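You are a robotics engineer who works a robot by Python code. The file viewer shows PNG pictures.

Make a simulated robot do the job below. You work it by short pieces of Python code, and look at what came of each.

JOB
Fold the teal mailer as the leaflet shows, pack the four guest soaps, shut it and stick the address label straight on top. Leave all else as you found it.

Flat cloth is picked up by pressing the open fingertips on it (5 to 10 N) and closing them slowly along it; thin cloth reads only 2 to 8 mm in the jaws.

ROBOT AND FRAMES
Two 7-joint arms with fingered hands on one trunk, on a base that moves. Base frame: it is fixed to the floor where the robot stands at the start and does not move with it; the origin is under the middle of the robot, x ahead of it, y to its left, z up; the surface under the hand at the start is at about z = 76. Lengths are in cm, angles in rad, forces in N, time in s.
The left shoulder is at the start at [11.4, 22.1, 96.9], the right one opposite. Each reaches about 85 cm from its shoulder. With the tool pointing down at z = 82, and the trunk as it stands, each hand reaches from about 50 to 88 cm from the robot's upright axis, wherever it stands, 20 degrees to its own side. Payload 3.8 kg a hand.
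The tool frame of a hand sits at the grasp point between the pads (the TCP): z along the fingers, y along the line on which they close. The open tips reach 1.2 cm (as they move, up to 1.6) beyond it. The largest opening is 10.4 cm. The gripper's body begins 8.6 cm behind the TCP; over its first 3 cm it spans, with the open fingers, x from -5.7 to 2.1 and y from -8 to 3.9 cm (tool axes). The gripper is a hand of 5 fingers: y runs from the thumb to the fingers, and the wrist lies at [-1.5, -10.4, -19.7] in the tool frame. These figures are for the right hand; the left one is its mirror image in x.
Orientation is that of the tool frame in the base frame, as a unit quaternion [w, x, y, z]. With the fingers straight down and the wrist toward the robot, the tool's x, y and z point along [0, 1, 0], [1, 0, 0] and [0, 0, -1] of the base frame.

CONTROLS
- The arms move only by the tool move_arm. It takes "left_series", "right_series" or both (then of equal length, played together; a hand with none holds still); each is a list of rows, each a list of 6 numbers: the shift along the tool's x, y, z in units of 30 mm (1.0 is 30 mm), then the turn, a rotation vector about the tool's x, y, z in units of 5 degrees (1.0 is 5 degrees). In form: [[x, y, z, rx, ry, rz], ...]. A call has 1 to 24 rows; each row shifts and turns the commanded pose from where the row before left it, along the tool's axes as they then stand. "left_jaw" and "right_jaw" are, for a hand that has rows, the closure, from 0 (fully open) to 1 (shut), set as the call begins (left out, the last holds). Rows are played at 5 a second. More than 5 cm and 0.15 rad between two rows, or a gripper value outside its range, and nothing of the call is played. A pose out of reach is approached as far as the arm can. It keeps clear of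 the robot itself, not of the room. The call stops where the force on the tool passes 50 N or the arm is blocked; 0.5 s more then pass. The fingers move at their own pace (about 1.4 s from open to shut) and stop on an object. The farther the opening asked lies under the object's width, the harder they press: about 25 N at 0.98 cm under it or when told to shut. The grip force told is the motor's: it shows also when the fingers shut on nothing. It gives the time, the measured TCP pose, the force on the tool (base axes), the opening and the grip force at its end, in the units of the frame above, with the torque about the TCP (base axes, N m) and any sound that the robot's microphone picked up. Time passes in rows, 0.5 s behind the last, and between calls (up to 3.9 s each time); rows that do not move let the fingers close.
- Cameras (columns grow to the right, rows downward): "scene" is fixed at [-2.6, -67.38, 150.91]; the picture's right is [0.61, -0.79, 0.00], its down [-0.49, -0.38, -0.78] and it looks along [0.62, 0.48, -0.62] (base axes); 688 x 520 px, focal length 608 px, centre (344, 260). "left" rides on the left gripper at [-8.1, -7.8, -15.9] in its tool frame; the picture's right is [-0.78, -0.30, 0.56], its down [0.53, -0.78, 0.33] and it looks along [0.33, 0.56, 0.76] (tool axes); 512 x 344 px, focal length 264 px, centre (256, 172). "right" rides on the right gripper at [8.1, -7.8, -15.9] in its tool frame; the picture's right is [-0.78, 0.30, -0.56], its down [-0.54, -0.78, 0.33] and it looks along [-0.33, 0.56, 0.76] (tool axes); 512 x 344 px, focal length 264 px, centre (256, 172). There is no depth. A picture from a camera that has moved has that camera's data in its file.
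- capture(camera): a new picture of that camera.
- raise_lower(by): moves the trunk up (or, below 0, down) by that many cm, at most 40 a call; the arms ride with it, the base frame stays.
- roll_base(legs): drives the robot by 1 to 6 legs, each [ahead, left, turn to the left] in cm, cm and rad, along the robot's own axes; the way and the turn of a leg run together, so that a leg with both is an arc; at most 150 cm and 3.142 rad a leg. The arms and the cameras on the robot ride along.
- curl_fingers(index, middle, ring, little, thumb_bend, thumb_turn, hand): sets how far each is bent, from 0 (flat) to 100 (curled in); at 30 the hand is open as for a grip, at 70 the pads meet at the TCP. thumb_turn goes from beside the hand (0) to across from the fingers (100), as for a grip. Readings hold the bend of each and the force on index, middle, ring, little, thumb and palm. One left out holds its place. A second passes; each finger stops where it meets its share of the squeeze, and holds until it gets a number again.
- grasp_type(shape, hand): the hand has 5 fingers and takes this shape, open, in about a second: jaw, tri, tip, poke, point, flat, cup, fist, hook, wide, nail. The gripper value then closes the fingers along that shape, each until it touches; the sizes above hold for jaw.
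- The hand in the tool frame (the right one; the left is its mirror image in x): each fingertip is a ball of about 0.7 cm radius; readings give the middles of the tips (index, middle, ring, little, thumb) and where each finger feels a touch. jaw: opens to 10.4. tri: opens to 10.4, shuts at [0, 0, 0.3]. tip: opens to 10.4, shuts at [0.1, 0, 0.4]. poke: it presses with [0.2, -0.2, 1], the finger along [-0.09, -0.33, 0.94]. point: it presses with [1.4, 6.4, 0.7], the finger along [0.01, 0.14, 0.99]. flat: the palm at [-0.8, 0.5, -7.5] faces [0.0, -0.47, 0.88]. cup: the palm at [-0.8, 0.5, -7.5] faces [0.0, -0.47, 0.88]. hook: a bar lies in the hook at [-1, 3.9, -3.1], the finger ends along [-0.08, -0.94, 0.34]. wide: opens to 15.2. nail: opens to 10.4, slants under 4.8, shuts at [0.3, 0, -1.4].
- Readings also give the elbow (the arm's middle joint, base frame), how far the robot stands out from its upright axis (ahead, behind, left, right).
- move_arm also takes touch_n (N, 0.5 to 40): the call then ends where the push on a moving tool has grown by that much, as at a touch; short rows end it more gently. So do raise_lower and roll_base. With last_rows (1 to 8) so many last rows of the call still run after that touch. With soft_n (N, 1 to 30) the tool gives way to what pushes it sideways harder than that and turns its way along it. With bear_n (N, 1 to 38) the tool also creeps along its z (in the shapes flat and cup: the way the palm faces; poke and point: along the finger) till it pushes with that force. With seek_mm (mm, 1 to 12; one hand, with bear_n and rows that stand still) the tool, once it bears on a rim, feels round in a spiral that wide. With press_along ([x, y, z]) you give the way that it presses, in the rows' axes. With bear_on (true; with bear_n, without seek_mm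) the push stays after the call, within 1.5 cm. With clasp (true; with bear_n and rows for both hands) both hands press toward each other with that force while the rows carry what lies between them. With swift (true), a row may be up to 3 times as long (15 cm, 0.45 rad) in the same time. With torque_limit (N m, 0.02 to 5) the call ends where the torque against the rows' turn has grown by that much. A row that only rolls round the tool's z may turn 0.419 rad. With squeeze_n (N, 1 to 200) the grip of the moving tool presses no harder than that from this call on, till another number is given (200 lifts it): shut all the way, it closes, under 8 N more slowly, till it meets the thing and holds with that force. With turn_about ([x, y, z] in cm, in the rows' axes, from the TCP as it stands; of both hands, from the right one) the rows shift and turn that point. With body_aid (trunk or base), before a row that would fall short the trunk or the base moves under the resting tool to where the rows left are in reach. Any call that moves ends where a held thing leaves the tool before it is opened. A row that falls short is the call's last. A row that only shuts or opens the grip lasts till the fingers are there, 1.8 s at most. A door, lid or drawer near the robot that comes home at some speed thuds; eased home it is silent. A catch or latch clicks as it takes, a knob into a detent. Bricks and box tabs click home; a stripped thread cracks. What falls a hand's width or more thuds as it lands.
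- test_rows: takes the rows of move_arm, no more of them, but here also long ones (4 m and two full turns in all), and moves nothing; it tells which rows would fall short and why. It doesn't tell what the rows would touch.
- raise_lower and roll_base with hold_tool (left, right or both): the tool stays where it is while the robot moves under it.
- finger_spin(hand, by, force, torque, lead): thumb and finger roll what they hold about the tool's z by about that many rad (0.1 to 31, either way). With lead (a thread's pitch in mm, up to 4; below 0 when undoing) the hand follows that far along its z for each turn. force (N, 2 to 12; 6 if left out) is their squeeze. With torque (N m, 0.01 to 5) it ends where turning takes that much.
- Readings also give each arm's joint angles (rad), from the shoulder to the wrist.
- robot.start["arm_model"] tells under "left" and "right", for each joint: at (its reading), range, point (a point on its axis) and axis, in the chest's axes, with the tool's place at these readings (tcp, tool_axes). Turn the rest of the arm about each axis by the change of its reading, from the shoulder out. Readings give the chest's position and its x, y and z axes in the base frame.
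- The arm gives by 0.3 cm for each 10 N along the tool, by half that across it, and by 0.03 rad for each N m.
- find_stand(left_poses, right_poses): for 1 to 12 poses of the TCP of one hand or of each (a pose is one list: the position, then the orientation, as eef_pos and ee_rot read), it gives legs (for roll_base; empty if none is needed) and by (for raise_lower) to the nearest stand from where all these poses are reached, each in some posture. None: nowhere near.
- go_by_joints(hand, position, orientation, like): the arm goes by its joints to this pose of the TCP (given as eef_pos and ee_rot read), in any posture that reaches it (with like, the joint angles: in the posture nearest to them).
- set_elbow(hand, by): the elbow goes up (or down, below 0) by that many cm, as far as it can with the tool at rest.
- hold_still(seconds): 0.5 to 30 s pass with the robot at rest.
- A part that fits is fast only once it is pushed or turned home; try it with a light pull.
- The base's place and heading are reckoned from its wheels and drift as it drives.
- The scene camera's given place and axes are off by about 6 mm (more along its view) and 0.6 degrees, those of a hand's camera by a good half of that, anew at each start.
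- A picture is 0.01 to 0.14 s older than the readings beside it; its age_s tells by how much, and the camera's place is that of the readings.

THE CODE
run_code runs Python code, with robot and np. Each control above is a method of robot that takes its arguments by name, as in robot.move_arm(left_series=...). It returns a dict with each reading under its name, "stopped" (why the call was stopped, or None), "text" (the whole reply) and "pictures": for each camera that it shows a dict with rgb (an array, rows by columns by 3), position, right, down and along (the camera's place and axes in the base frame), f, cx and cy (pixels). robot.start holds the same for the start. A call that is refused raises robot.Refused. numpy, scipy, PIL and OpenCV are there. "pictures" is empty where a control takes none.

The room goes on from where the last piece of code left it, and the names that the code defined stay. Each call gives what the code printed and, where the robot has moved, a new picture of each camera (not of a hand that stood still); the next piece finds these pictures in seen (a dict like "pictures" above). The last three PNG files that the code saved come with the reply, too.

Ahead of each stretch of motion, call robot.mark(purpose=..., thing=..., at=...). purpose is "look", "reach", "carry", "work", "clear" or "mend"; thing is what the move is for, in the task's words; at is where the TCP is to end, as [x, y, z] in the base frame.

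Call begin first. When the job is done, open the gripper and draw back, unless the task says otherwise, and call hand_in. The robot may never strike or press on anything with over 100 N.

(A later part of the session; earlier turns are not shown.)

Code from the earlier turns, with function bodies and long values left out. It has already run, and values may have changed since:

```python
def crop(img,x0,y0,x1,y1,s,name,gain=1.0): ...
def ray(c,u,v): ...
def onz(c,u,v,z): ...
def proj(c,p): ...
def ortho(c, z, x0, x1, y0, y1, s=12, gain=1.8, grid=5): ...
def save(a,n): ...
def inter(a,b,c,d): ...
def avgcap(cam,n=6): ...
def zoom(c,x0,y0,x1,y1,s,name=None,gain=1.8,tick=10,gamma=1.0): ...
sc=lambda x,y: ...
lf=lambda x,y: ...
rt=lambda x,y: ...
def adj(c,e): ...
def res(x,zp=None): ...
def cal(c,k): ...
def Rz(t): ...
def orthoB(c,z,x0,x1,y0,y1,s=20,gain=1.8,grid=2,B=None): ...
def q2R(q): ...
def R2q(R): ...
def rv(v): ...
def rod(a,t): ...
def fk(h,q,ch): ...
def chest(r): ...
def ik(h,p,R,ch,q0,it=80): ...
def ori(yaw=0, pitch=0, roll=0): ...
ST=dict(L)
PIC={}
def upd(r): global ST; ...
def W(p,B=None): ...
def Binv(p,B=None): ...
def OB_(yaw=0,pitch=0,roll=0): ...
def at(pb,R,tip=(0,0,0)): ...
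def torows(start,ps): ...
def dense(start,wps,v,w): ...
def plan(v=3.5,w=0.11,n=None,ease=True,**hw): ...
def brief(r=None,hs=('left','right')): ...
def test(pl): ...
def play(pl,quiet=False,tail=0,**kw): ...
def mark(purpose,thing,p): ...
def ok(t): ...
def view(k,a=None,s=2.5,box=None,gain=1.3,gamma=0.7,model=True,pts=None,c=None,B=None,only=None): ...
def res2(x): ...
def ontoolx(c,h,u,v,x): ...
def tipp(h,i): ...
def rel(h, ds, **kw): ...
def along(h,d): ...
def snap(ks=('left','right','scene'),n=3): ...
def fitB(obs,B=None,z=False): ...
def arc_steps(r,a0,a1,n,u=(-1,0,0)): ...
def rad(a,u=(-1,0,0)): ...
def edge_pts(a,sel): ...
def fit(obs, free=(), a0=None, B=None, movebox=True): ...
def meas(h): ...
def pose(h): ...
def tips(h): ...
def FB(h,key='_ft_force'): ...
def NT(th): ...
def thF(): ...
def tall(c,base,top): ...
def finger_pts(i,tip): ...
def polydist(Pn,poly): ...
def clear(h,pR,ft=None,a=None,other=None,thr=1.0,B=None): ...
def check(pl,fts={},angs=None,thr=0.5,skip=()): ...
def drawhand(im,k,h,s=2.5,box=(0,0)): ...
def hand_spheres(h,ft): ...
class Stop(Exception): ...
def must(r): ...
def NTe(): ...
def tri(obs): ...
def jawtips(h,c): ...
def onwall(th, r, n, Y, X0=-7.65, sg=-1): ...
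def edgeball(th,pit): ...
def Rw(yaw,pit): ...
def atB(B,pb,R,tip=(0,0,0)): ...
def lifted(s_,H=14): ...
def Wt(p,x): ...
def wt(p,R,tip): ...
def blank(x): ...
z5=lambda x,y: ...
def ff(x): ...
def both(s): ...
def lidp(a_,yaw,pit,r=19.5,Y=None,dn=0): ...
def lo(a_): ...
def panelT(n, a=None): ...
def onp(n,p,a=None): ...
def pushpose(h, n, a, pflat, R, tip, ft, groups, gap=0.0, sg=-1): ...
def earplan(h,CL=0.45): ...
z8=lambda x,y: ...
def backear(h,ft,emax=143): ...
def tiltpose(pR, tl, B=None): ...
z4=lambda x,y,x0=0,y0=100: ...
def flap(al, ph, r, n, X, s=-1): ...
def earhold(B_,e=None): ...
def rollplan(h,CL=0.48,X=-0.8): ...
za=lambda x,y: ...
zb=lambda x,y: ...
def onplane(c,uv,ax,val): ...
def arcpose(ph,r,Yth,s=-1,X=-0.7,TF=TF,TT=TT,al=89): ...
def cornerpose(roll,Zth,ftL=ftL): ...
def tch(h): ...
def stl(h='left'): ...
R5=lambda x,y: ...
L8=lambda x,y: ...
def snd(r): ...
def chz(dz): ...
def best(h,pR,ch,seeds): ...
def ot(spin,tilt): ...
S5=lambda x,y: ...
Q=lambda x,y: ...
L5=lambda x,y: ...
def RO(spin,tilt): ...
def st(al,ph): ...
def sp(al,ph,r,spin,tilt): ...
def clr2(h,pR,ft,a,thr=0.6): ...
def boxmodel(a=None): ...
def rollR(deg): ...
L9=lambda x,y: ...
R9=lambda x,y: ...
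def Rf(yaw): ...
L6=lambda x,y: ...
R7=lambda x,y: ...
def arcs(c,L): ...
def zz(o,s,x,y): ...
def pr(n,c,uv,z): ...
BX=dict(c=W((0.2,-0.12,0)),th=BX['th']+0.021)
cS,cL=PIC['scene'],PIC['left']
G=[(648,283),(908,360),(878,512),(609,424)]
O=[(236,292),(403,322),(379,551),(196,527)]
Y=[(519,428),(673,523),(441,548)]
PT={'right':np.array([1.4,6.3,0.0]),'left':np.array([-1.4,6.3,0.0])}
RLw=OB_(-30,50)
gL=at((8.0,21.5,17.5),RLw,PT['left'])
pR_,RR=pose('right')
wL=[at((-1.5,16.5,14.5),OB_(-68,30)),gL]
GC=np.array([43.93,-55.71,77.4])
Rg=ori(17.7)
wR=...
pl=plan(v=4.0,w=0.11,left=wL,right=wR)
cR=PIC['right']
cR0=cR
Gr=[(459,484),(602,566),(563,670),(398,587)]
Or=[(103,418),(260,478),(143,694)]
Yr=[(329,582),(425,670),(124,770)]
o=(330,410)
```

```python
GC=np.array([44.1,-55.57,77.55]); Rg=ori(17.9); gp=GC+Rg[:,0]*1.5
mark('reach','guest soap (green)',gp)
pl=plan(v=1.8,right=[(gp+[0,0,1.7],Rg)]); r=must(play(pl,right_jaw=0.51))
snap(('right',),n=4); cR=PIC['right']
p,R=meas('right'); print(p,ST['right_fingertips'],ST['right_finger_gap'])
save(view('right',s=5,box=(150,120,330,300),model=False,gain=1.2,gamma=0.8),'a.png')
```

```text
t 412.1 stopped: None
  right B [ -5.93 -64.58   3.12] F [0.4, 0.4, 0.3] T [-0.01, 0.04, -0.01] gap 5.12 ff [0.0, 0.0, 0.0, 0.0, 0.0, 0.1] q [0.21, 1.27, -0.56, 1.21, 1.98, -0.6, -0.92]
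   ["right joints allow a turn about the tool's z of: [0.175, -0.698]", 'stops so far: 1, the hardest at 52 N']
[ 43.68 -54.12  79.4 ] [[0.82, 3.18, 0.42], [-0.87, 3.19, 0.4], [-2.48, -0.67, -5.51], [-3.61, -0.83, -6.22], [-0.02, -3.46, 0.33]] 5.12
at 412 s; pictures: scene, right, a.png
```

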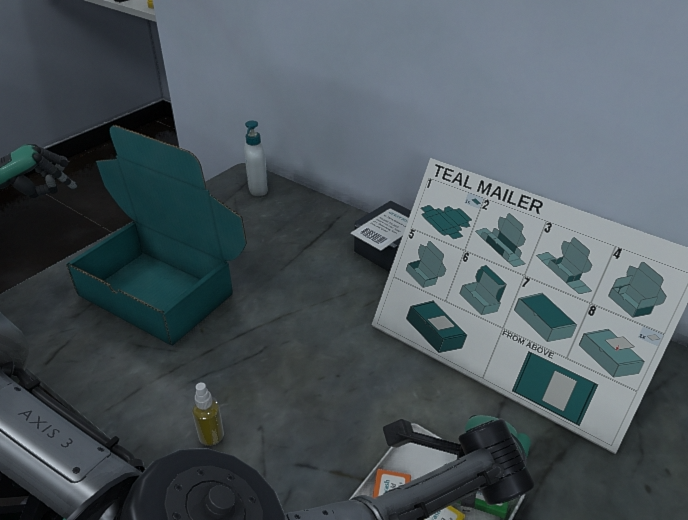

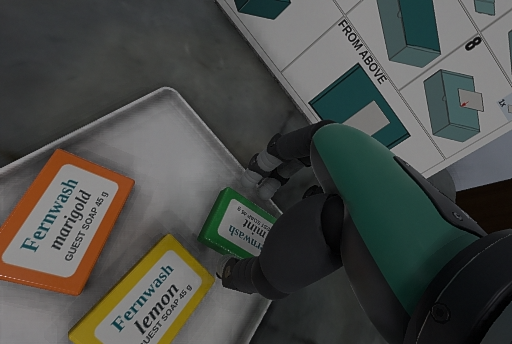

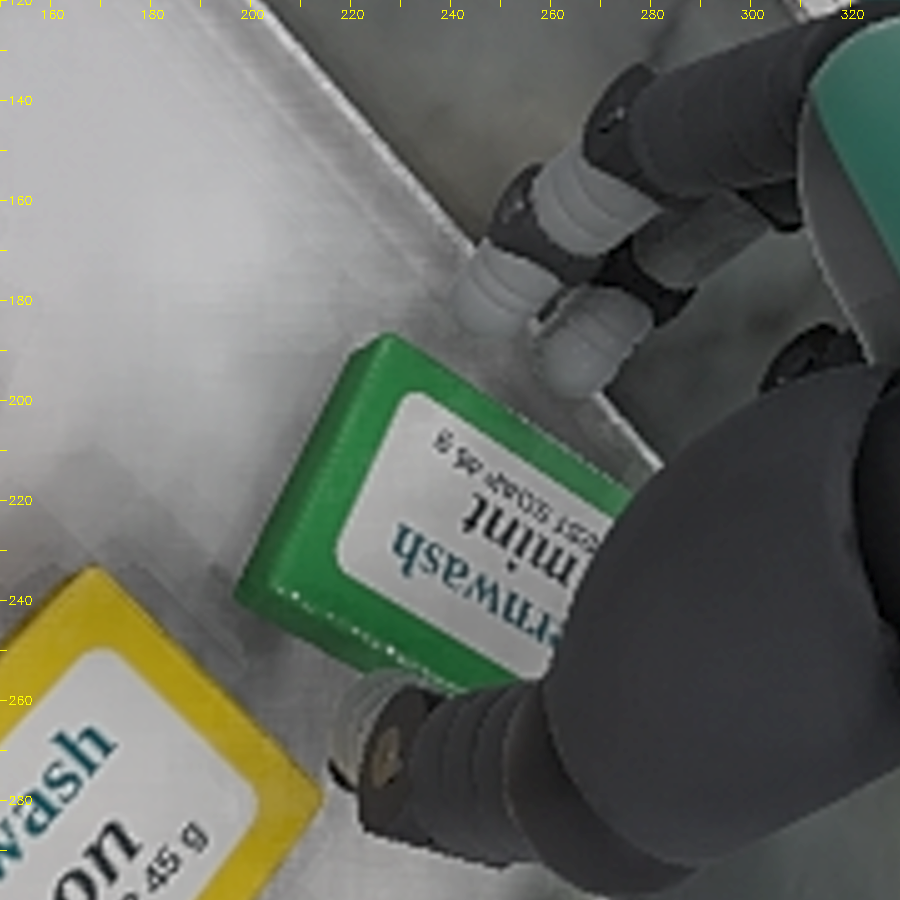

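```python
o=(150,120); p,R=meas('right')
print('tri',tri([(cR0,Q(459,484)),(cR,zz(o,5,390,334))]),tri([(cR0,Q(329,582)),(cR,zz(o,5,98,565))]),tri([(cR0,Q(425,670)),(cR,zz(o,5,323,795))]),tri([(cR0,Q(103,418)),(cR,(57,148.5))]))
for z in (77.7,78.1):
    print(z,[np.round(R.T@(onz(cR,*zz(o,5,*u),z)-p),2).tolist() for u in [(390,334),(632,497),(272,587),(450,692),(323,795)]])
print('rim',[np.round(R.T@(onz(cR,*zz(o,5,*u),77.3)-p),2).tolist() for u in [(472,250),(600,402),(655,470)]])
```

```text
tri [ 44.58 -51.6   79.03] [ 39.26 -51.08  78.6 ] [ 39.49 -55.49  78.08] [ 38.28 -42.95  77.72]
77.7 [[1.64, 2.35, 1.69], [-3.66, 2.22, 1.7], [1.73, -2.16, 1.7], [-1.53, -2.28, 1.71], [-0.18, -4.37, 1.71]]
78.1 [[1.77, 2.13, 1.29], [-3.4, 1.99, 1.3], [1.86, -2.29, 1.3], [-1.32, -2.41, 1.31], [-0.01, -4.44, 1.31]]
rim [[0.73, 4.91, 2.08], [-2.69, 3.74, 2.09], [-4.23, 3.17, 2.1]]
at 412 s; pictures: none, as the robot has not moved
```

```python
r=upd(robot.move_arm(right_series=[[0,0.02,0.25,0,0,0],[0,0,0.22,0,0,0],[0,0,0.14,0,0,0]],touch_n=5)); brief(r,('right',)); print(meas('right')[0])
if not r['stopped']:
    r=upd(robot.move_arm(right_series=[[0.]*6]*2,right_jaw=0.68,squeeze_n=10)); brief(r,('right',)); print(ST['right_fingertips'],ST['right_touch'],ST['right_gripper_force'])
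snap(('right',),n=2)
save(view('right',s=5,box=(150,120,330,300),model=False,gain=1.2,gamma=0.8),'a.png')
```

```text
t 413.3 stopped: None
  right B [ -5.84 -64.57   1.47] F [-1.6, 0.1, 4.5] T [0.04, -0.17, -0.01] gap 5.05 ff [0.1, 4.1, 0.0, 0.0, 0.0, 0.1] q [0.24, 1.23, -0.61, 1.15, 2.0, -0.58, -0.98]
   ['right_touch: [-, [-1.0, 4.07, 0.41], -, -, -]', "right joints allow a turn about the tool's z of: [0.175, -0.698]", 'stops so far: 1, the hardest at 52 N']
[ 43.74 -54.1   77.89]
t 414.8 stopped: None
  right B [ -5.94 -64.48   1.37] F [0.4, 0.8, 1.1] T [0.0, -0.04, -0.01] gap 4.07 ff [4.6, 5.5, 0.1, 0.0, 9.0, 0.0] q [0.25, 1.23, -0.61, 1.15, 2.0, -0.59, -0.97]
   ['left_mean force: [-0.01, 0.11, 0.16]', 'right_mean force: [-0.44, 0.15, 2.23]', 'right_touch: [[0.96, 2.32, 0.5], [-0.84, 2.31, 0.27], -, -, [-0.02, -2.42, 0.33]]', "right joints allow a turn about the tool's z of: [0.175, -0.698]", 'stops so far: 1, the hardest at 52 N']
[[0.83, 2.78, 0.39], [-0.91, 2.72, 0.36], [-2.45, -0.78, -6.12], [-3.6, -0.68, -6.81], [0.0, -2.9, 0.38]] [[0.96, 2.32, 0.5], [-0.84, 2.31, 0.27], None, None, [-0.02, -2.42, 0.33]] 10.4
at 415 s; pictures: scene, right, a.png
```

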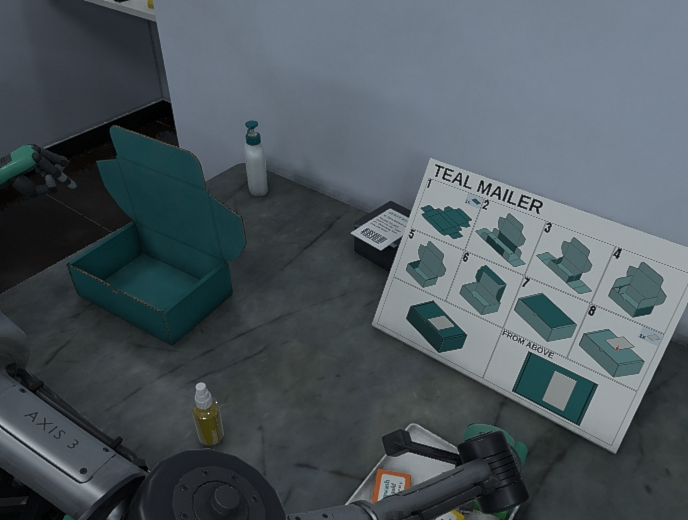

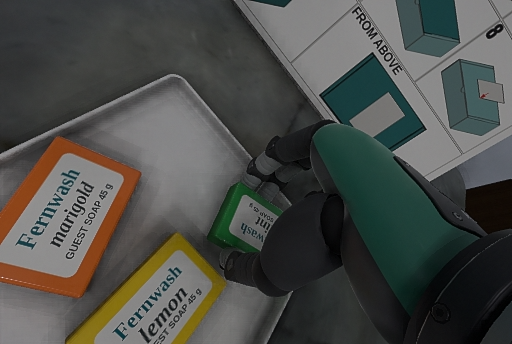

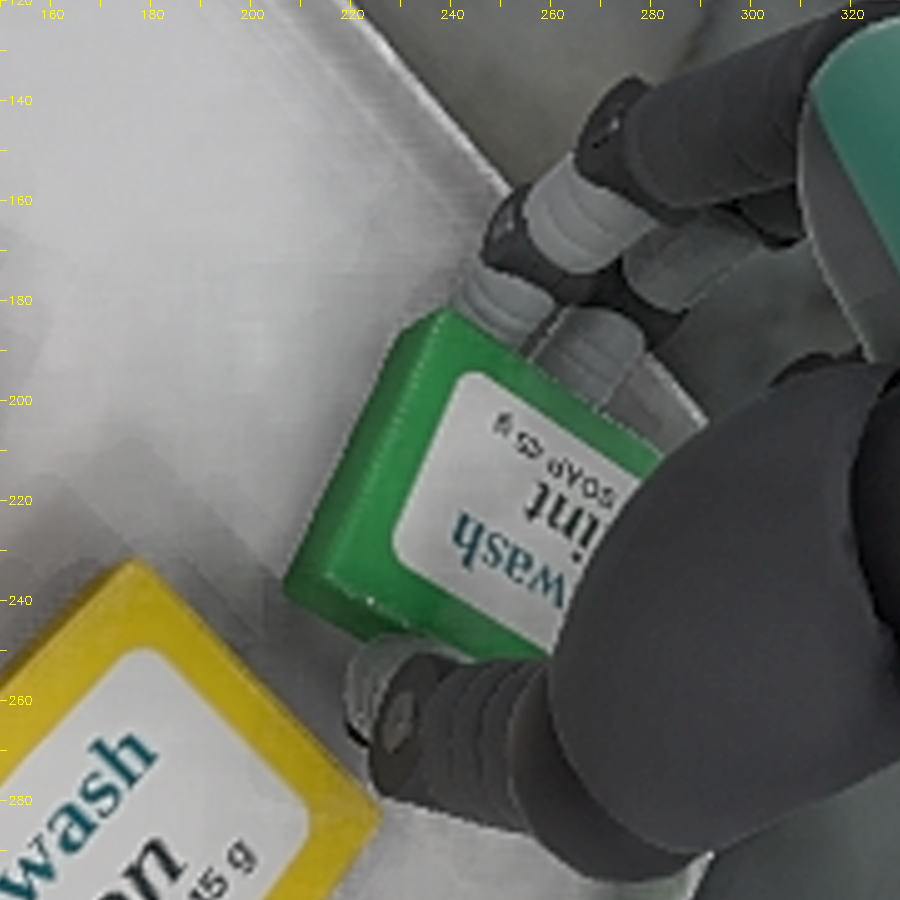

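```python
p,R=pose('right')
for X_ in (1.6,2.0,2.4):
    print(X_,clear('right',at((X_,6.6,1.4),OB_(0)),thr=1.5))
w=[(p+[-0.1,0.2,3.0],R),at((-4.0,-40,12.0),OB_(10)),at((-0.5,-8,12.0),OB_(2)),at((1.5,5.8,10.3),OB_(0)),at((1.9,6.6,6.0),OB_(0)),at((2.0,6.6,2.3),OB_(0))]
pl=plan(v=4.2,right=w); test(pl); check(pl,thr=1.2)
print(np.round([Binv(x[0]) for x in pl['right']],1))
```

```text
1.6 {'f1t-table': 0.3, 'f0t-table': 0.3, 'tht-table': 0.3, 'f1-B': 0.7, 'f0-B': 1.0}
2.0 {'f1-B': 0.3, 'f1t-table': 0.3, 'f0t-table': 0.3, 'tht-table': 0.3, 'f0-B': 0.6, 'f1-lid': 1.2, 'f0-lid': 1.5}
2.4 {'f1-B': -0.1, 'f0-B': 0.2, 'f1t-table': 0.3, 'f0t-table': 0.3, 'tht-table': 0.3, 'f1-lid': 0.9, 'f0-lid': 1.1, 'f1t-B': 1.2, 'f0t-B': 1.2, 'palm-lid': 1.5}
test 23 rows: every row is in reach
right fingertips at the last pose, as now bent (base frame): [[48.3, 18.5, 78.1], [48.4, 16.8, 78.1], [45.0, 14.9, 84.7], [45.2, 13.8, 85.3], [42.7, 17.2, 78.2]]
check right {'f1-lid': (0.3, 21), 'f1-B': (0.3, 22), 'f0-B': (0.6, 22), 'f0-lid': (0.7, 20), 'tht-table': (1.2, 22)}
[[ -6.  -64.4   3.5]
 [ -6.  -63.6   5.7]
 [ -5.8 -61.3   7.5]
 [ -5.5 -57.8   9. ]
 [ -5.1 -53.5  10.3]
 [ -4.7 -48.9  11.2]
 [ -4.4 -44.4  11.8]
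 [ -4.  -40.3  12. ]
 [ -3.7 -36.6  12. ]
 [ -3.3 -32.9  12. ]
 [ -3.  -29.1  12. ]
 [ -2.6 -25.4  12. ]
 [ -2.1 -21.6  12. ]
 [ -1.7 -17.8  12. ]
 [ -1.2 -14.1  12. ]
 [ -0.8 -10.3  12. ]
 [ -0.3  -6.5  12. ]
 [  0.3  -2.   11.8]
 [  0.9   2.3  11.3]
 [  1.4   5.3  10.6]
 [  1.8   6.4   8.3]
 [  2.    6.6   4.2]
 [  2.    6.6   2.3]]
at 415 s; pictures: scene
```

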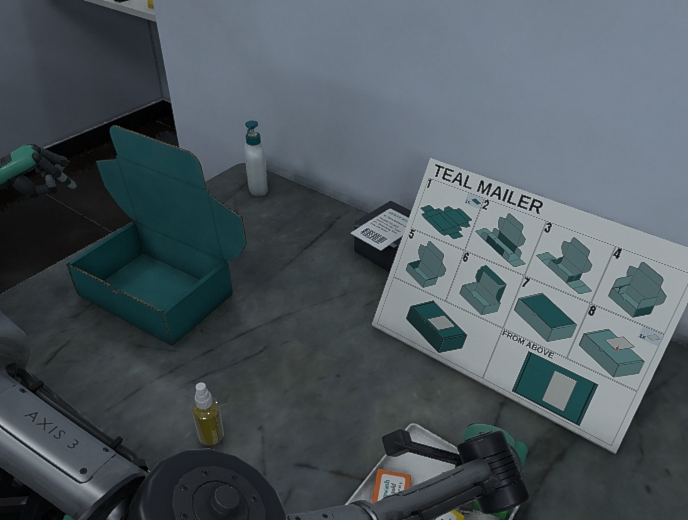

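```python
Rp=OB_(0,2.5)
w=[(p+[-0.1,0.2,3.0],R),at((-4.0,-40,12.0),OB_(10)),at((-0.8,-8,12.0),OB_(2,1)),at((1.0,5.6,10.3),Rp),at((1.55,6.6,6.0),Rp),at((1.7,6.6,2.3),Rp)]
pl=plan(v=4.2,right=w); check(pl,thr=1.0)
mark('carry','guest soap (green)',W((1.7,6.6,1.4)))
r=must(play(pl))
r=upd(robot.move_arm(right_series=[[0,0,0.13,0,0,0]]*3,touch_n=2.5)); brief(r,('right',))
snap(('right','scene'),n=2)
save(view('right',s=2.5,gain=1.3),'a.png'); save(view('scene',s=5,box=(55,200,245,355),model=False,gain=1.8),'b.png')
```

```text
check right {'f1-B': (0.7, 22), 'f1-lid': (0.8, 21)}
t 420.0 stopped: None
  right B [1.84 6.63 2.22] F [0.2, 0.7, -0.9] T [0.0, 0.02, 0.02] gap 4.08 ff [4.1, 5.2, 0.1, 0.0, 9.1, 0.0] q [0.87, -0.13, -1.49, 1.13, 0.13, -1.23, 1.38]
   ['right_touch: [[0.74, 2.17, 0.4], [-0.97, 2.21, 0.53], -, -, [-0.18, -2.37, 0.3]]', "right joints allow a turn about the tool's z of: [0.349, -1.745]", 'stops so far: 1, the hardest at 52 N']
t 421.6 stopped: stopped in row 3 (right hand): the force on the tool changed by as much as was asked; the commanded pose now lies on the row's line, as far along as the tool got
  right B [1.66 6.63 1.31] F [-0.2, -0.2, 1.0] T [0.01, 0.04, -0.01] gap 4.13 ff [4.2, 5.0, 0.0, 0.0, 9.6, 0.1] q [0.86, -0.14, -1.49, 1.1, 0.12, -1.2, 1.39]
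   ['right_touch: [[0.8, 2.24, 0.4], [-0.9, 2.19, 0.4], -, -, [-0.1, -2.36, 0.3]]', "right joints allow a turn about the tool's z of: [0.349, -1.047]", 'stops so far: 1, the hardest at 52 N', "stopped in row 3 (right hand): the force on the tool changed by as much as was asked; the commanded pose now lies on the row's line, as far along as the tool got"]
at 422 s; pictures: scene, right, a.png, b.png
```

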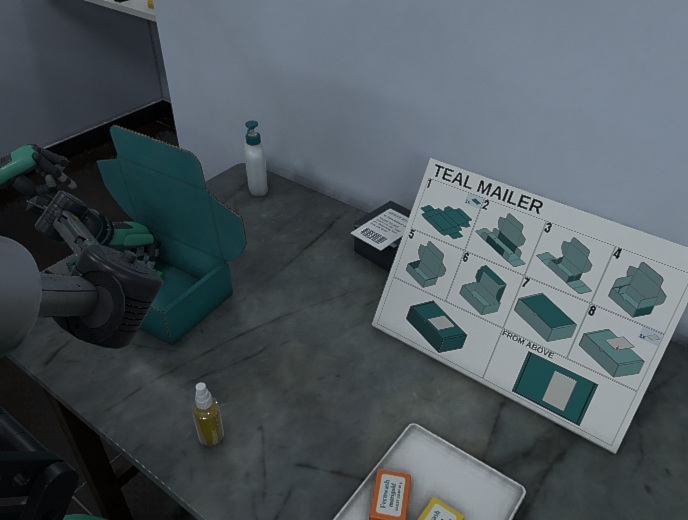

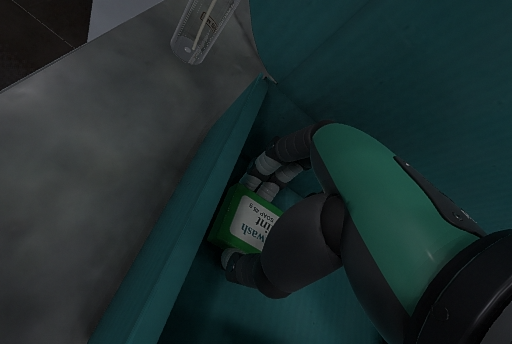

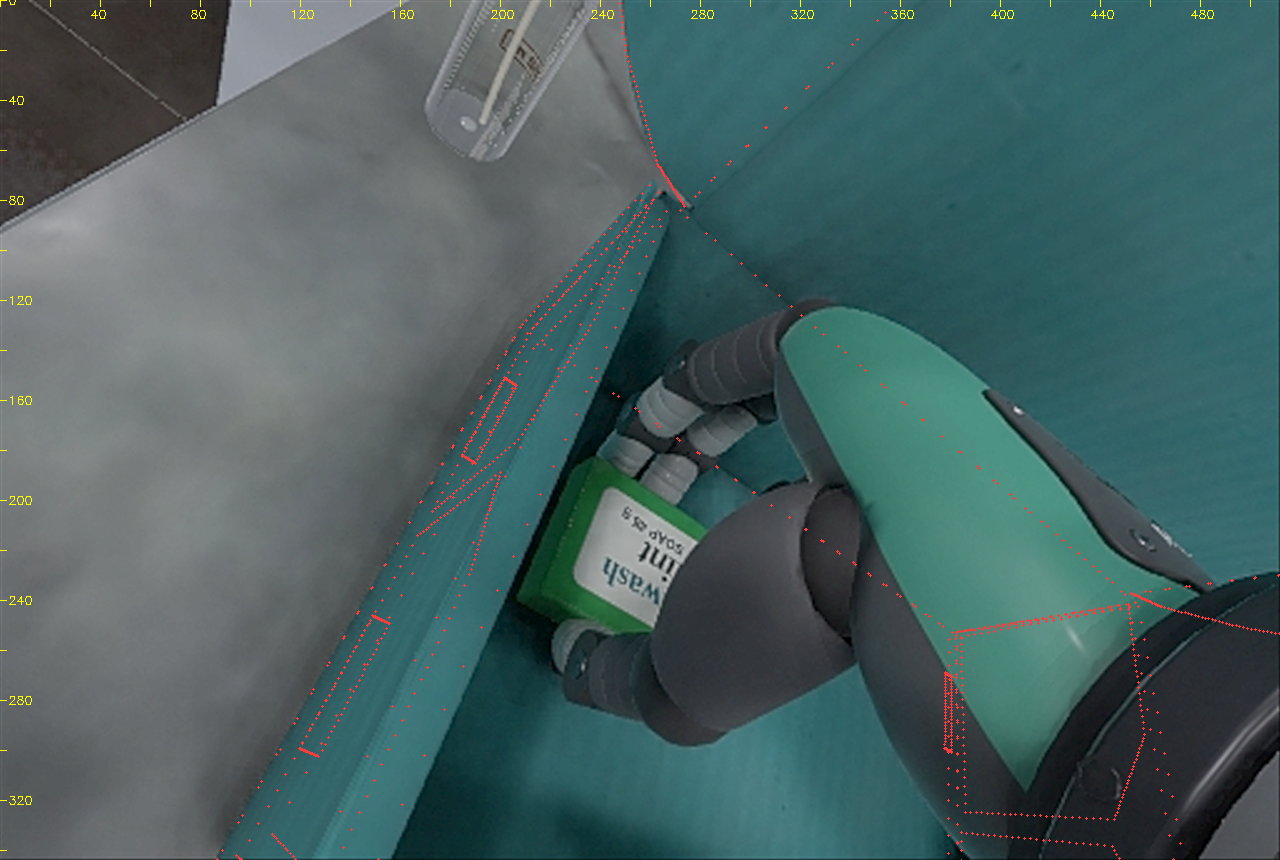

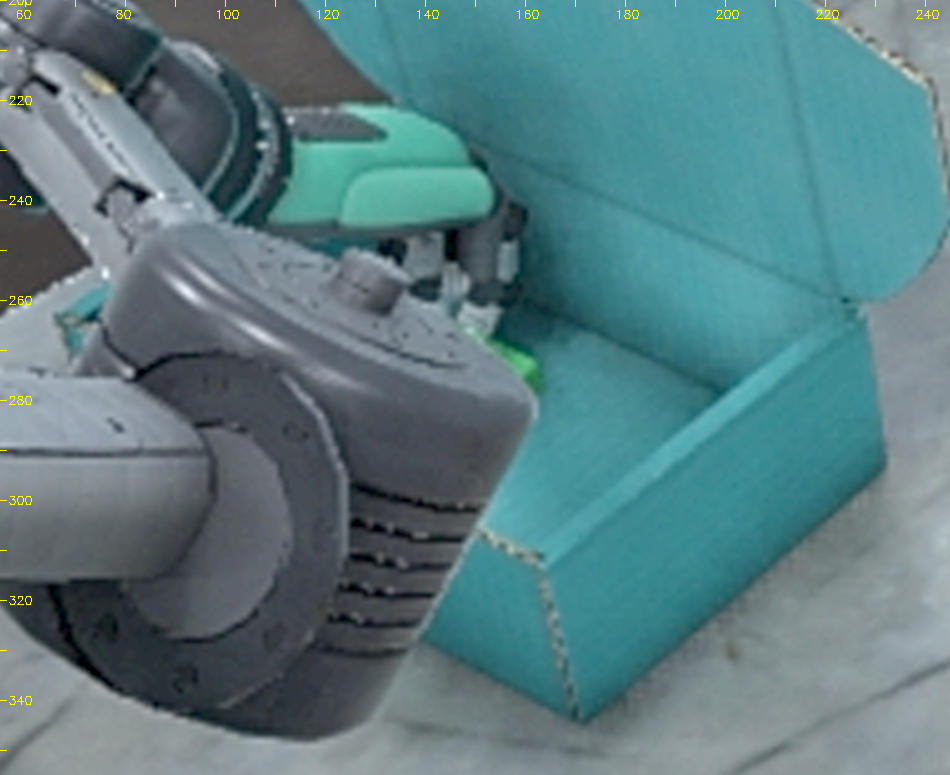

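```python
mark('clear','guest soap (green)',W((1.0,5.6,10)))
p,R=pose('right')
OC=np.array([36.15,-46.52,77.6]); Ro=ori(25.5)
pl=plan(v=3.0,right=[(p+[-0.1,0,2.0],R),at((1.2,6.2,6.5),Rp),at((0.6,4.5,9.6),OB_(0,1))])
rows=[[0.]*6]*2+torows(pose('right'),pl['right'])
r=must(upd(robot.move_arm(right_series=rows,right_jaw=0.52))); brief(r,('right',))
mark('reach','guest soap (orange)',OC)
pl=plan(v=4.2,right=[at((-1.5,-8,11.0),OB_(4)),(np.array([40.5,-33,87.0]),ori(20)),(OC+[0.3,1.0,5.5],Ro),(OC+[0,0,2.2],Ro)]); test(pl); check(pl,fts={'right':jawtips('right',0.22)},thr=1.0)
r=must(play(pl,right_jaw=0.2))
snap(('right','scene'),n=3); print(ST['right_fingertips'],ST['right_finger_gap'])
save(view('right',s=2.5,model=False,gain=1.2,gamma=0.8),'a.png'); save(view('scene',s=5,box=(55,200,245,355),model=False,gain=1.8),'b.png')
```

```text
t 424.1 stopped: None
  right B [0.77 4.49 9.65] F [-0.3, -0.3, -0.5] T [0.02, 0.02, -0.01] gap 5.02 ff [0.0, 0.0, 0.0, 0.0, 0.0, 0.1] q [1.01, 0.0, -1.49, 1.45, 0.29, -1.42, 1.4]
   ["right joints allow a turn about the tool's z of: [0.698, -2.269]", 'stops so far: 1, the hardest at 52 N']
test 17 rows: every row is in reach
right fingertips at the last pose, as now bent (base frame): [[38.3, -44.4, 79.5], [39.1, -46.0, 79.5], [36.3, -49.1, 85.6], [36.7, -50.3, 86.1], [32.7, -48.0, 79.6]]
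check right {}
t 428.1 stopped: None
  right B [-13.   -56.57   3.7 ] F [-0.2, -0.6, -0.3] T [0.02, 0.01, -0.02] gap 8.56 ff [0.0, 0.0, 0.1, 0.0, 0.0, 0.0] q [0.91, 1.62, -1.63, 1.68, 2.37, -0.27, -1.13]
   ["right joints allow a turn about the tool's z of: [0.0, -2.618]", 'stops so far: 1, the hardest at 52 N']
[[0.84, 4.97, 0.4], [-0.94, 4.93, 0.46], [-2.52, -0.67, -5.71], [-3.62, -0.78, -6.23], [-0.12, -4.98, 0.32]] 8.56
at 428 s; pictures: scene, right, a.png, b.png
```

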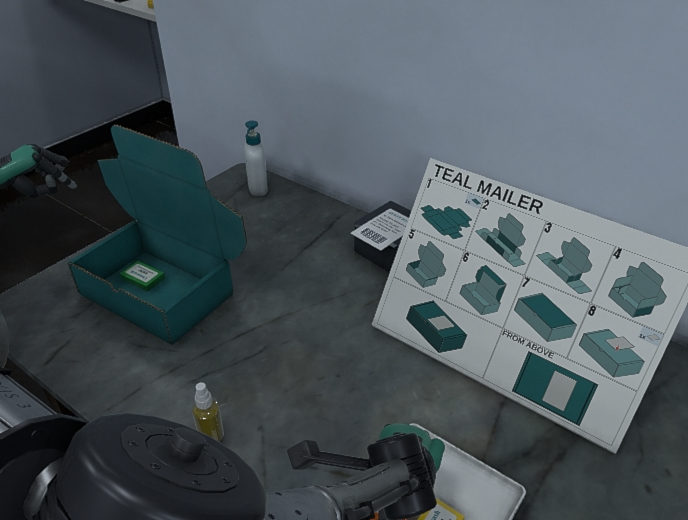

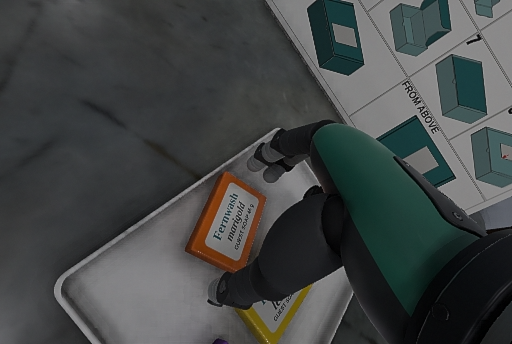

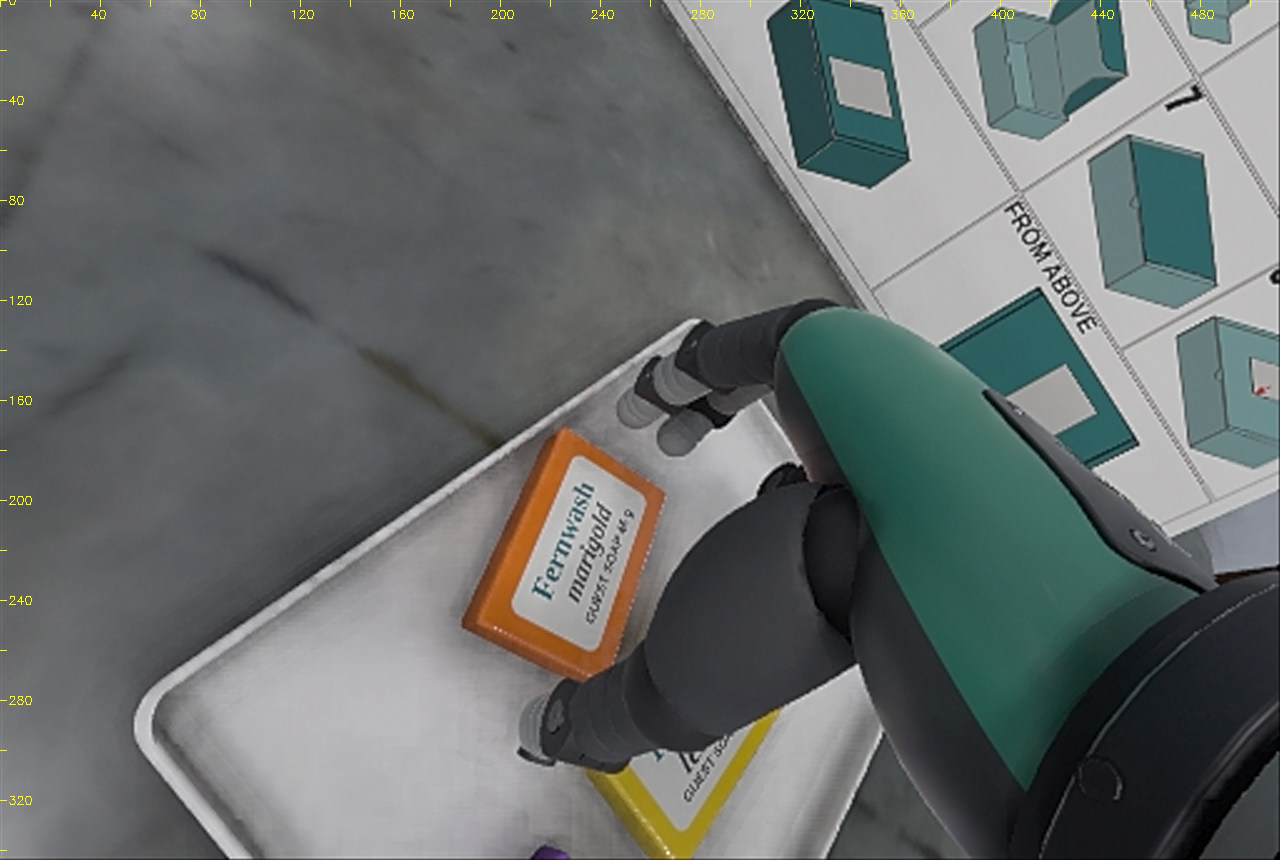

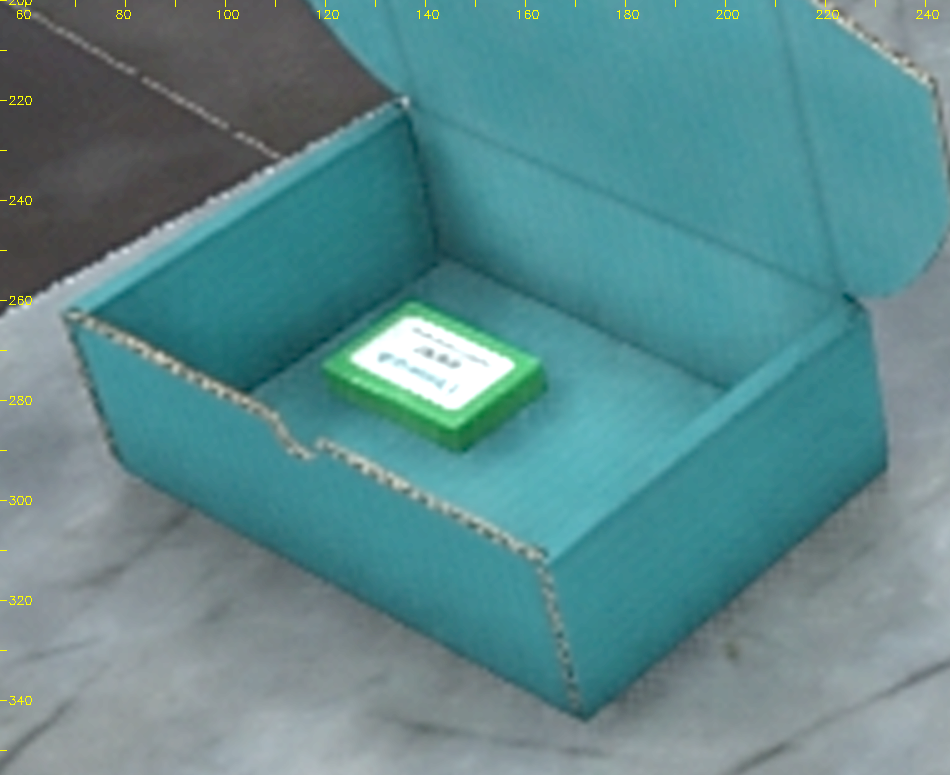

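```python
cR=PIC['right']; p,R=meas('right')
print([np.round(R.T@(onz(cR,*Q(*u),77.9)-p),2).tolist() for u in [(566,428),(664,494),(476,621),(585,672)]])
print('purple corner',onz(cR,*Q(550,846),77.9),'yellow near end',[np.round(onz(cR,*Q(*u),77.9),2) for u in [(603,775),(672,858)]])
print('tray near-left',[np.round(onz(cR,*Q(*u),77.3),2) for u in [(135,730),(230,858),(300,585)]])
print(robot.start['arm_model']['right']['range'])
```

```text
[[2.22, 3.72, 2.07], [-2.14, 3.69, 2.07], [2.23, -3.22, 2.09], [-1.51, -3.1, 2.09]]
purple corner [ 30.1  -51.94  77.9 ] yellow near end [array([ 32.37, -51.89,  77.9 ]), array([ 32.55, -55.2 ,  77.9 ])]
tray near-left [array([ 25.08, -43.07,  77.3 ]), array([ 24.98, -46.52,  77.3 ]), array([ 29.27, -42.48,  77.3 ])]
[[-1.15192, 2.96706], [-0.40143, 2.56563], [-2.56563, 2.56563], [0.03491, 2.51327], [-2.86234, 2.86234], [-2.00713, 2.00713], [-3.00197, 3.00197]]
at 428 s; pictures: none, as the robot has not moved
```

```python
def shift(c,pairs):
    # box motion from pixel pairs (old,new) of points at known height
    A=[];b=[]
    for (u0,u1,z) in pairs:
        a=Binv(onz(c,*u0,76.28+z)); d=Binv(onz(c,*u1,76.28+z))-a
        A+=[[1,0,-a[1]],[0,1,a[0]]]; b+=[d[0],d[1]]
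    return np.linalg.lstsq(np.array(A),np.array(b),rcond=None)[0]
o=(55,200); s_=shift(PIC['scene'],[(zz(o,5,583,722),zz(o,5,586,721),0),(zz(o,5,62,322),zz(o,5,66,316),7.3),(zz(o,5,886,470),zz(o,5,889,467),0),(zz(o,5,395,105),zz(o,5,402,99),7.3),(zz(o,5,541,555),zz(o,5,544,553),7.3)]); print(s_)
BX=dict(c=W((s_[0],s_[1],0)),th=BX['th']+s_[2])
r=upd(robot.move_arm(right_series=[[0,0.08,0.35,0,0,0],[0,0,0.28,0,0,0],[0,0,0.14,0,0,0]],touch_n=5)); brief(r,('right',)); print(meas('right')[0])
if not r['stopped']:
    r=upd(robot.move_arm(right_series=[[0.]*6]*2,right_jaw=0.45,squeeze_n=10)); brief(r,('right',)); print(ST['right_fingertips'])
p,R=pose('right'); Rp=OB_(90)
print(clear('right',at((-3.1,4.2,1.35),Rp),thr=1.5))
w=[(p+[0.2,0.3,3.0],R),(np.array([40.5,-32,88.0]),ori(42)),at((-2.5,-9,12.0),OB_(78)),at((-3.0,2.8,10.3),Rp),at((-3.1,4.1,6.0),Rp),at((-3.1,4.2,2.2),Rp)]
pl=plan(v=4.2,right=w); test(pl); check(pl,thr=1.2)
```

```text
[ 0.24  0.03 -0.01]
t 429.5 stopped: None
  right B [-12.82 -56.46   1.33] F [-0.2, 0.0, 0.5] T [0.0, -0.08, 0.0] gap 8.56 ff [0.0, 0.6, 0.0, 0.0, 0.0, 0.0] q [0.88, 1.55, -1.65, 1.61, 2.51, -0.25, -1.28]
   ['right_touch: [-, [-1.27, 4.95, 1.25], -, -, -]', "right joints allow a turn about the tool's z of: [0.0, -2.618]", 'stops so far: 1, the hardest at 52 N']
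[ 35.99 -46.49  77.61]
t 431.0 stopped: None
  right B [-12.82 -56.47   1.31] F [0.8, 0.5, 0.3] T [0.01, -0.01, -0.01] gap 6.52 ff [4.3, 4.8, 0.0, 0.0, 8.9, 0.1] q [0.88, 1.55, -1.65, 1.61, 2.51, -0.25, -1.28]
   ['left_mean force: [0.14, 0.33, 0.31]', 'right_mean force: [-0.11, 0.11, 0.61]', 'right_touch: [[0.94, 3.41, 0.43], [-0.97, 3.41, 0.34], -, -, [0.01, -3.61, 0.29]]', "right joints allow a turn about the tool's z of: [0.0, -2.618]", 'stops so far: 1, the hardest at 52 N']
[[0.83, 3.9, 0.43], [-0.9, 3.87, 0.42], [-2.46, -0.73, -6.17], [-3.58, -0.65, -6.71], [0.04, -4.08, 0.31]]
{'f1t-table': 0.2, 'f0t-table': 0.2, 'tht-table': 0.3, 'f1-iL': 1.0, 'f1-eFL': 1.4, 'f0-iL': 1.4}
test 19 rows: every row is in reach
right fingertips at the last pose, as now bent (base frame): [[39.8, 18.5, 78.1], [41.6, 18.7, 78.1], [43.6, 14.2, 84.7], [44.7, 14.3, 85.2], [41.4, 10.6, 78.2]]
check right {'f1-iL': (1.0, 18), 'f1t-table': (1.1, 18), 'f0t-table': (1.1, 18), 'tht-table': (1.1, 18)}
at 431 s; pictures: scene, right
```

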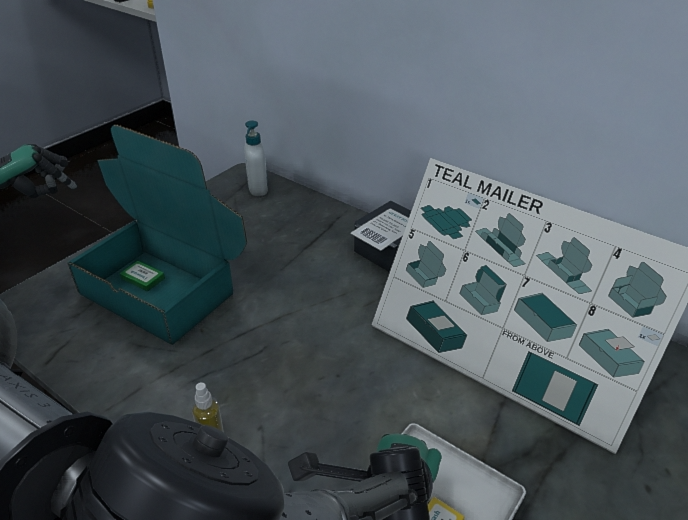

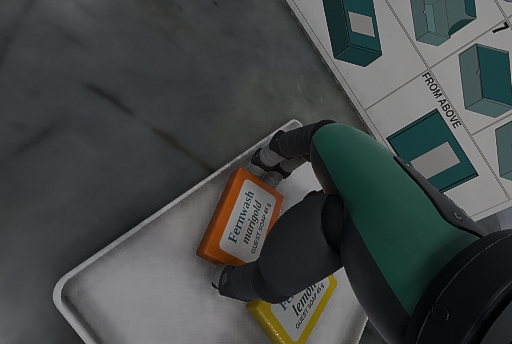

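```python
Pg=np.array([Binv(onz(PIC['scene'],*zz(o,5,*u),77.9)) for u in [(324,366),(412,303),(543,365),(455,427)]]); print(np.round(Pg,2))
xo=min(-3.1,round(min(Pg[0,0],Pg[3,0])-2.25-0.3,2)); xo=max(xo,-3.5); print(xo)
w=[(p+[0.2,0.3,3.0],R),(np.array([40.5,-32,88.0]),ori(42)),at((-2.5,-9,12.0),OB_(78)),at((xo,2.8,10.3),Rp),at((xo,4.1,6.0),Rp),at((xo,4.25,2.2),Rp)]
pl=plan(v=4.2,right=w)
mark('carry','guest soap (orange)',W((xo,4.25,1.35)))
r=must(play(pl))
r=upd(robot.move_arm(right_series=[[0,0,0.13,0,0,0]]*3,touch_n=2.5)); brief(r,('right',))
snap(('right','scene'),n=2)
save(view('right',s=2.5,gain=1.3),'a.png')
```

```text
[[-0.81  8.2   1.62]
 [ 3.65  8.34  1.62]
 [ 3.69  1.35  1.62]
 [-0.62  1.43  1.62]]
-3.36
t 435.3 stopped: None
  right B [-3.46  4.23  2.36] F [0.2, 0.5, 0.0] T [0.02, -0.02, 0.03] gap 6.54 ff [4.0, 4.5, 0.0, 0.0, 8.7, 0.0] q [1.06, 0.12, -1.57, 1.18, 1.51, -0.77, -0.76]
   ['right_touch: [[0.91, 3.43, 0.36], [-0.88, 3.37, 0.41], -, -, [0.09, -3.64, 0.43]]', "right joints allow a turn about the tool's z of: [2.094, -0.698]", 'stops so far: 1, the hardest at 52 N']
t 436.8 stopped: stopped in row 3 (right hand): the force on the tool changed by as much as was asked; the commanded pose now lies on the row's line, as far along as the tool got
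  right B [-3.39  4.25  1.22] F [-0.3, 0.5, 0.8] T [0.01, 0.0, 0.06] gap 6.52 ff [4.3, 4.8, 0.0, 0.0, 9.0, 0.1] q [1.04, 0.1, -1.57, 1.14, 1.51, -0.76, -0.78]
   ['right_touch: [[0.85, 3.42, 0.47], [-0.92, 3.38, 0.44], -, -, [0.01, -3.58, 0.31]]', "right joints allow a turn about the tool's z of: [2.094, -0.698]", 'stops so far: 1, the hardest at 52 N', "stopped in row 3 (right hand): the force on the tool changed by as much as was asked; the commanded pose now lies on the row's line, as far along as the tool got"]
at 437 s; pictures: scene, right, a.png
```

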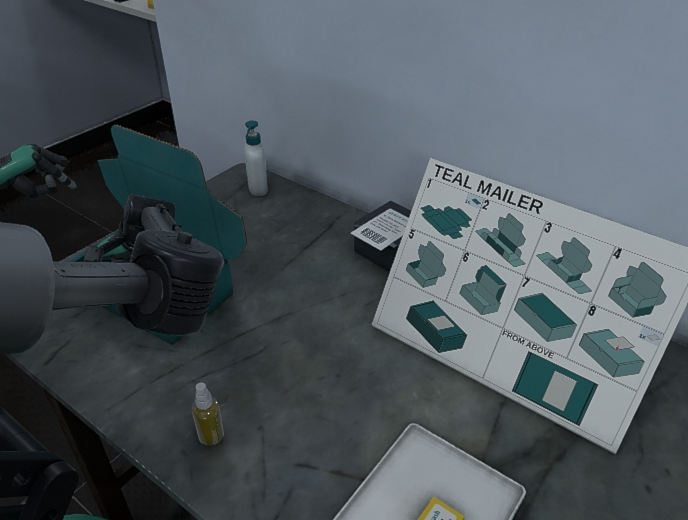

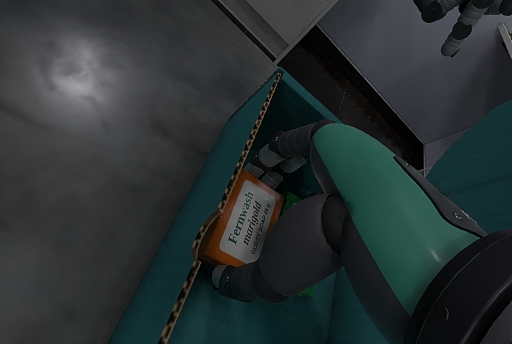

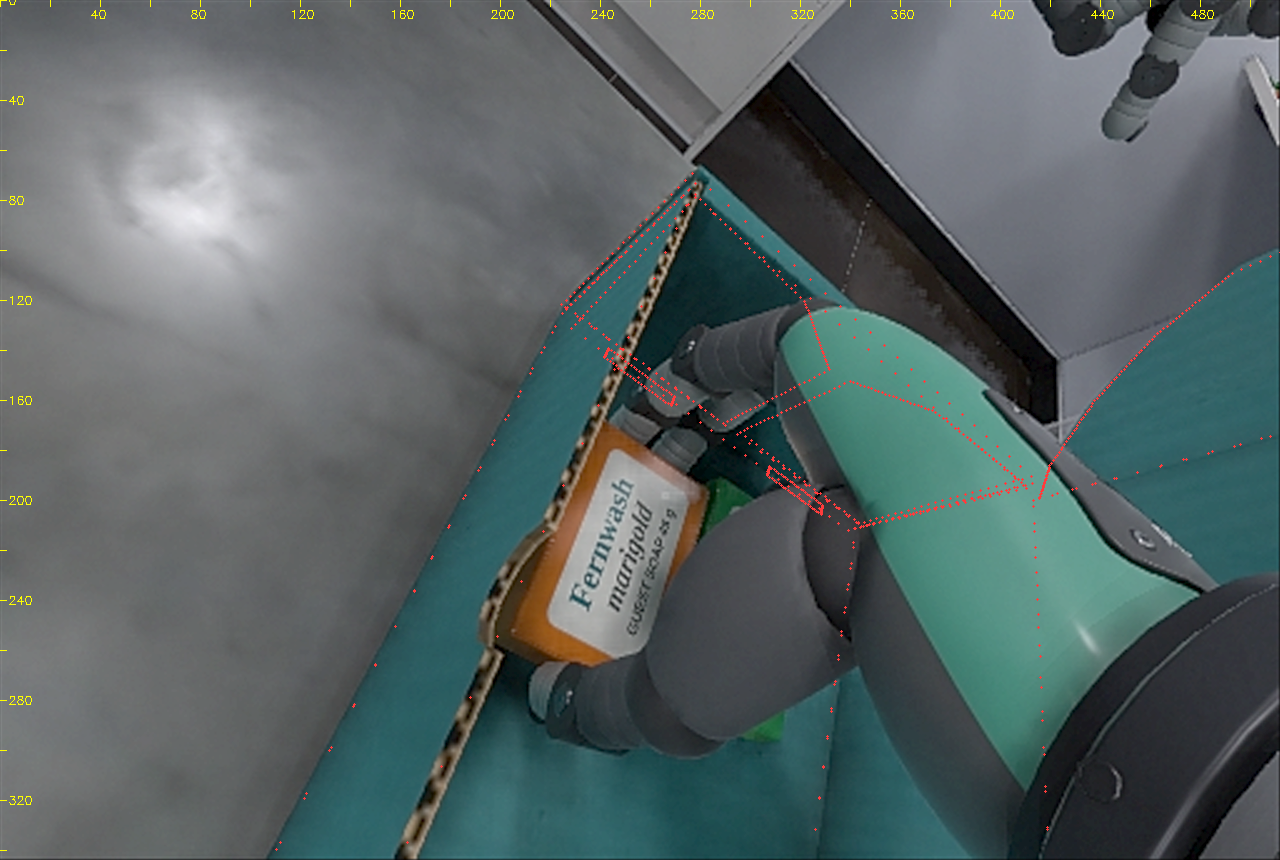

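```python
mark('clear','guest soap (orange)',W((-3.2,2.5,9.8)))
p,R=pose('right')
pl=plan(v=3.0,right=[(p+[0,-0.1,2.0],R),at((-3.3,3.8,6.5),Rp),at((-3.0,2.2,9.8),OB_(88))])
rows=[[0.]*6]*2+torows(pose('right'),pl['right'])
r=must(upd(robot.move_arm(right_series=rows,right_jaw=0.29))); brief(r,('right',))
PC=np.array([27.9,-54.8,77.6]); Ru=ori(0)
mark('reach','guest soap (purple)',PC)
pl=plan(v=4.2,right=[at((-2.8,-9,11.5),OB_(72)),(np.array([39.5,-34,88.5]),ori(32)),(np.array([31.0,-51,85.5]),ori(5)),(PC+[0,0,4.0],Ru)]); t_=test(pl); check(pl,thr=1.5)
assert ok(t_)
r=must(play(pl,right_jaw=0.35))
snap(('right','scene'),n=3); print(ST['right_fingertips'],ST['right_finger_gap'])
save(view('right',s=2.5,model=False,gain=1.2,gamma=0.8),'a.png'); save(view('scene',s=5,box=(55,200,245,355),model=False,gain=1.8),'b.png')
```

```text
t 439.1 stopped: None
  right B [-3.    2.33  9.72] F [0.0, -0.4, 0.5] T [0.01, -0.01, 0.0] gap 7.44 ff [0.0, 0.0, 0.1, 0.1, 0.0, 0.1] q [1.17, 0.25, -1.54, 1.42, 1.48, -0.86, -0.57]
   ["right joints allow a turn about the tool's z of: [2.618, -1.222]", 'stops so far: 1, the hardest at 52 N']
test 19 rows: every row is in reach
right fingertips at the last pose, as now bent (base frame): [[32.1, -54.0, 81.2], [32.1, -55.8, 81.2], [27.1, -57.4, 87.5], [27.0, -58.5, 88.0], [23.2, -54.9, 81.4]]
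check right {}
t 443.4 stopped: None
  right B [-21.61 -64.16   5.34] F [0.2, 0.8, 0.2] T [-0.02, -0.02, 0.02] gap 6.88 ff [0.1, 0.0, 0.1, 0.1, 0.0, 0.1] q [1.27, 1.9, -2.05, 1.78, 2.07, -0.14, -0.65]
   ["right joints allow a turn about the tool's z of: [0.0, -2.793]", 'stops so far: 1, the hardest at 52 N']
[[0.92, 4.14, 0.38], [-0.9, 4.08, 0.42], [-2.49, -0.68, -5.48], [-3.7, -0.83, -6.25], [0.09, -4.21, 0.25]] 6.88
at 443 s; pictures: scene, right, a.png, b.png
```

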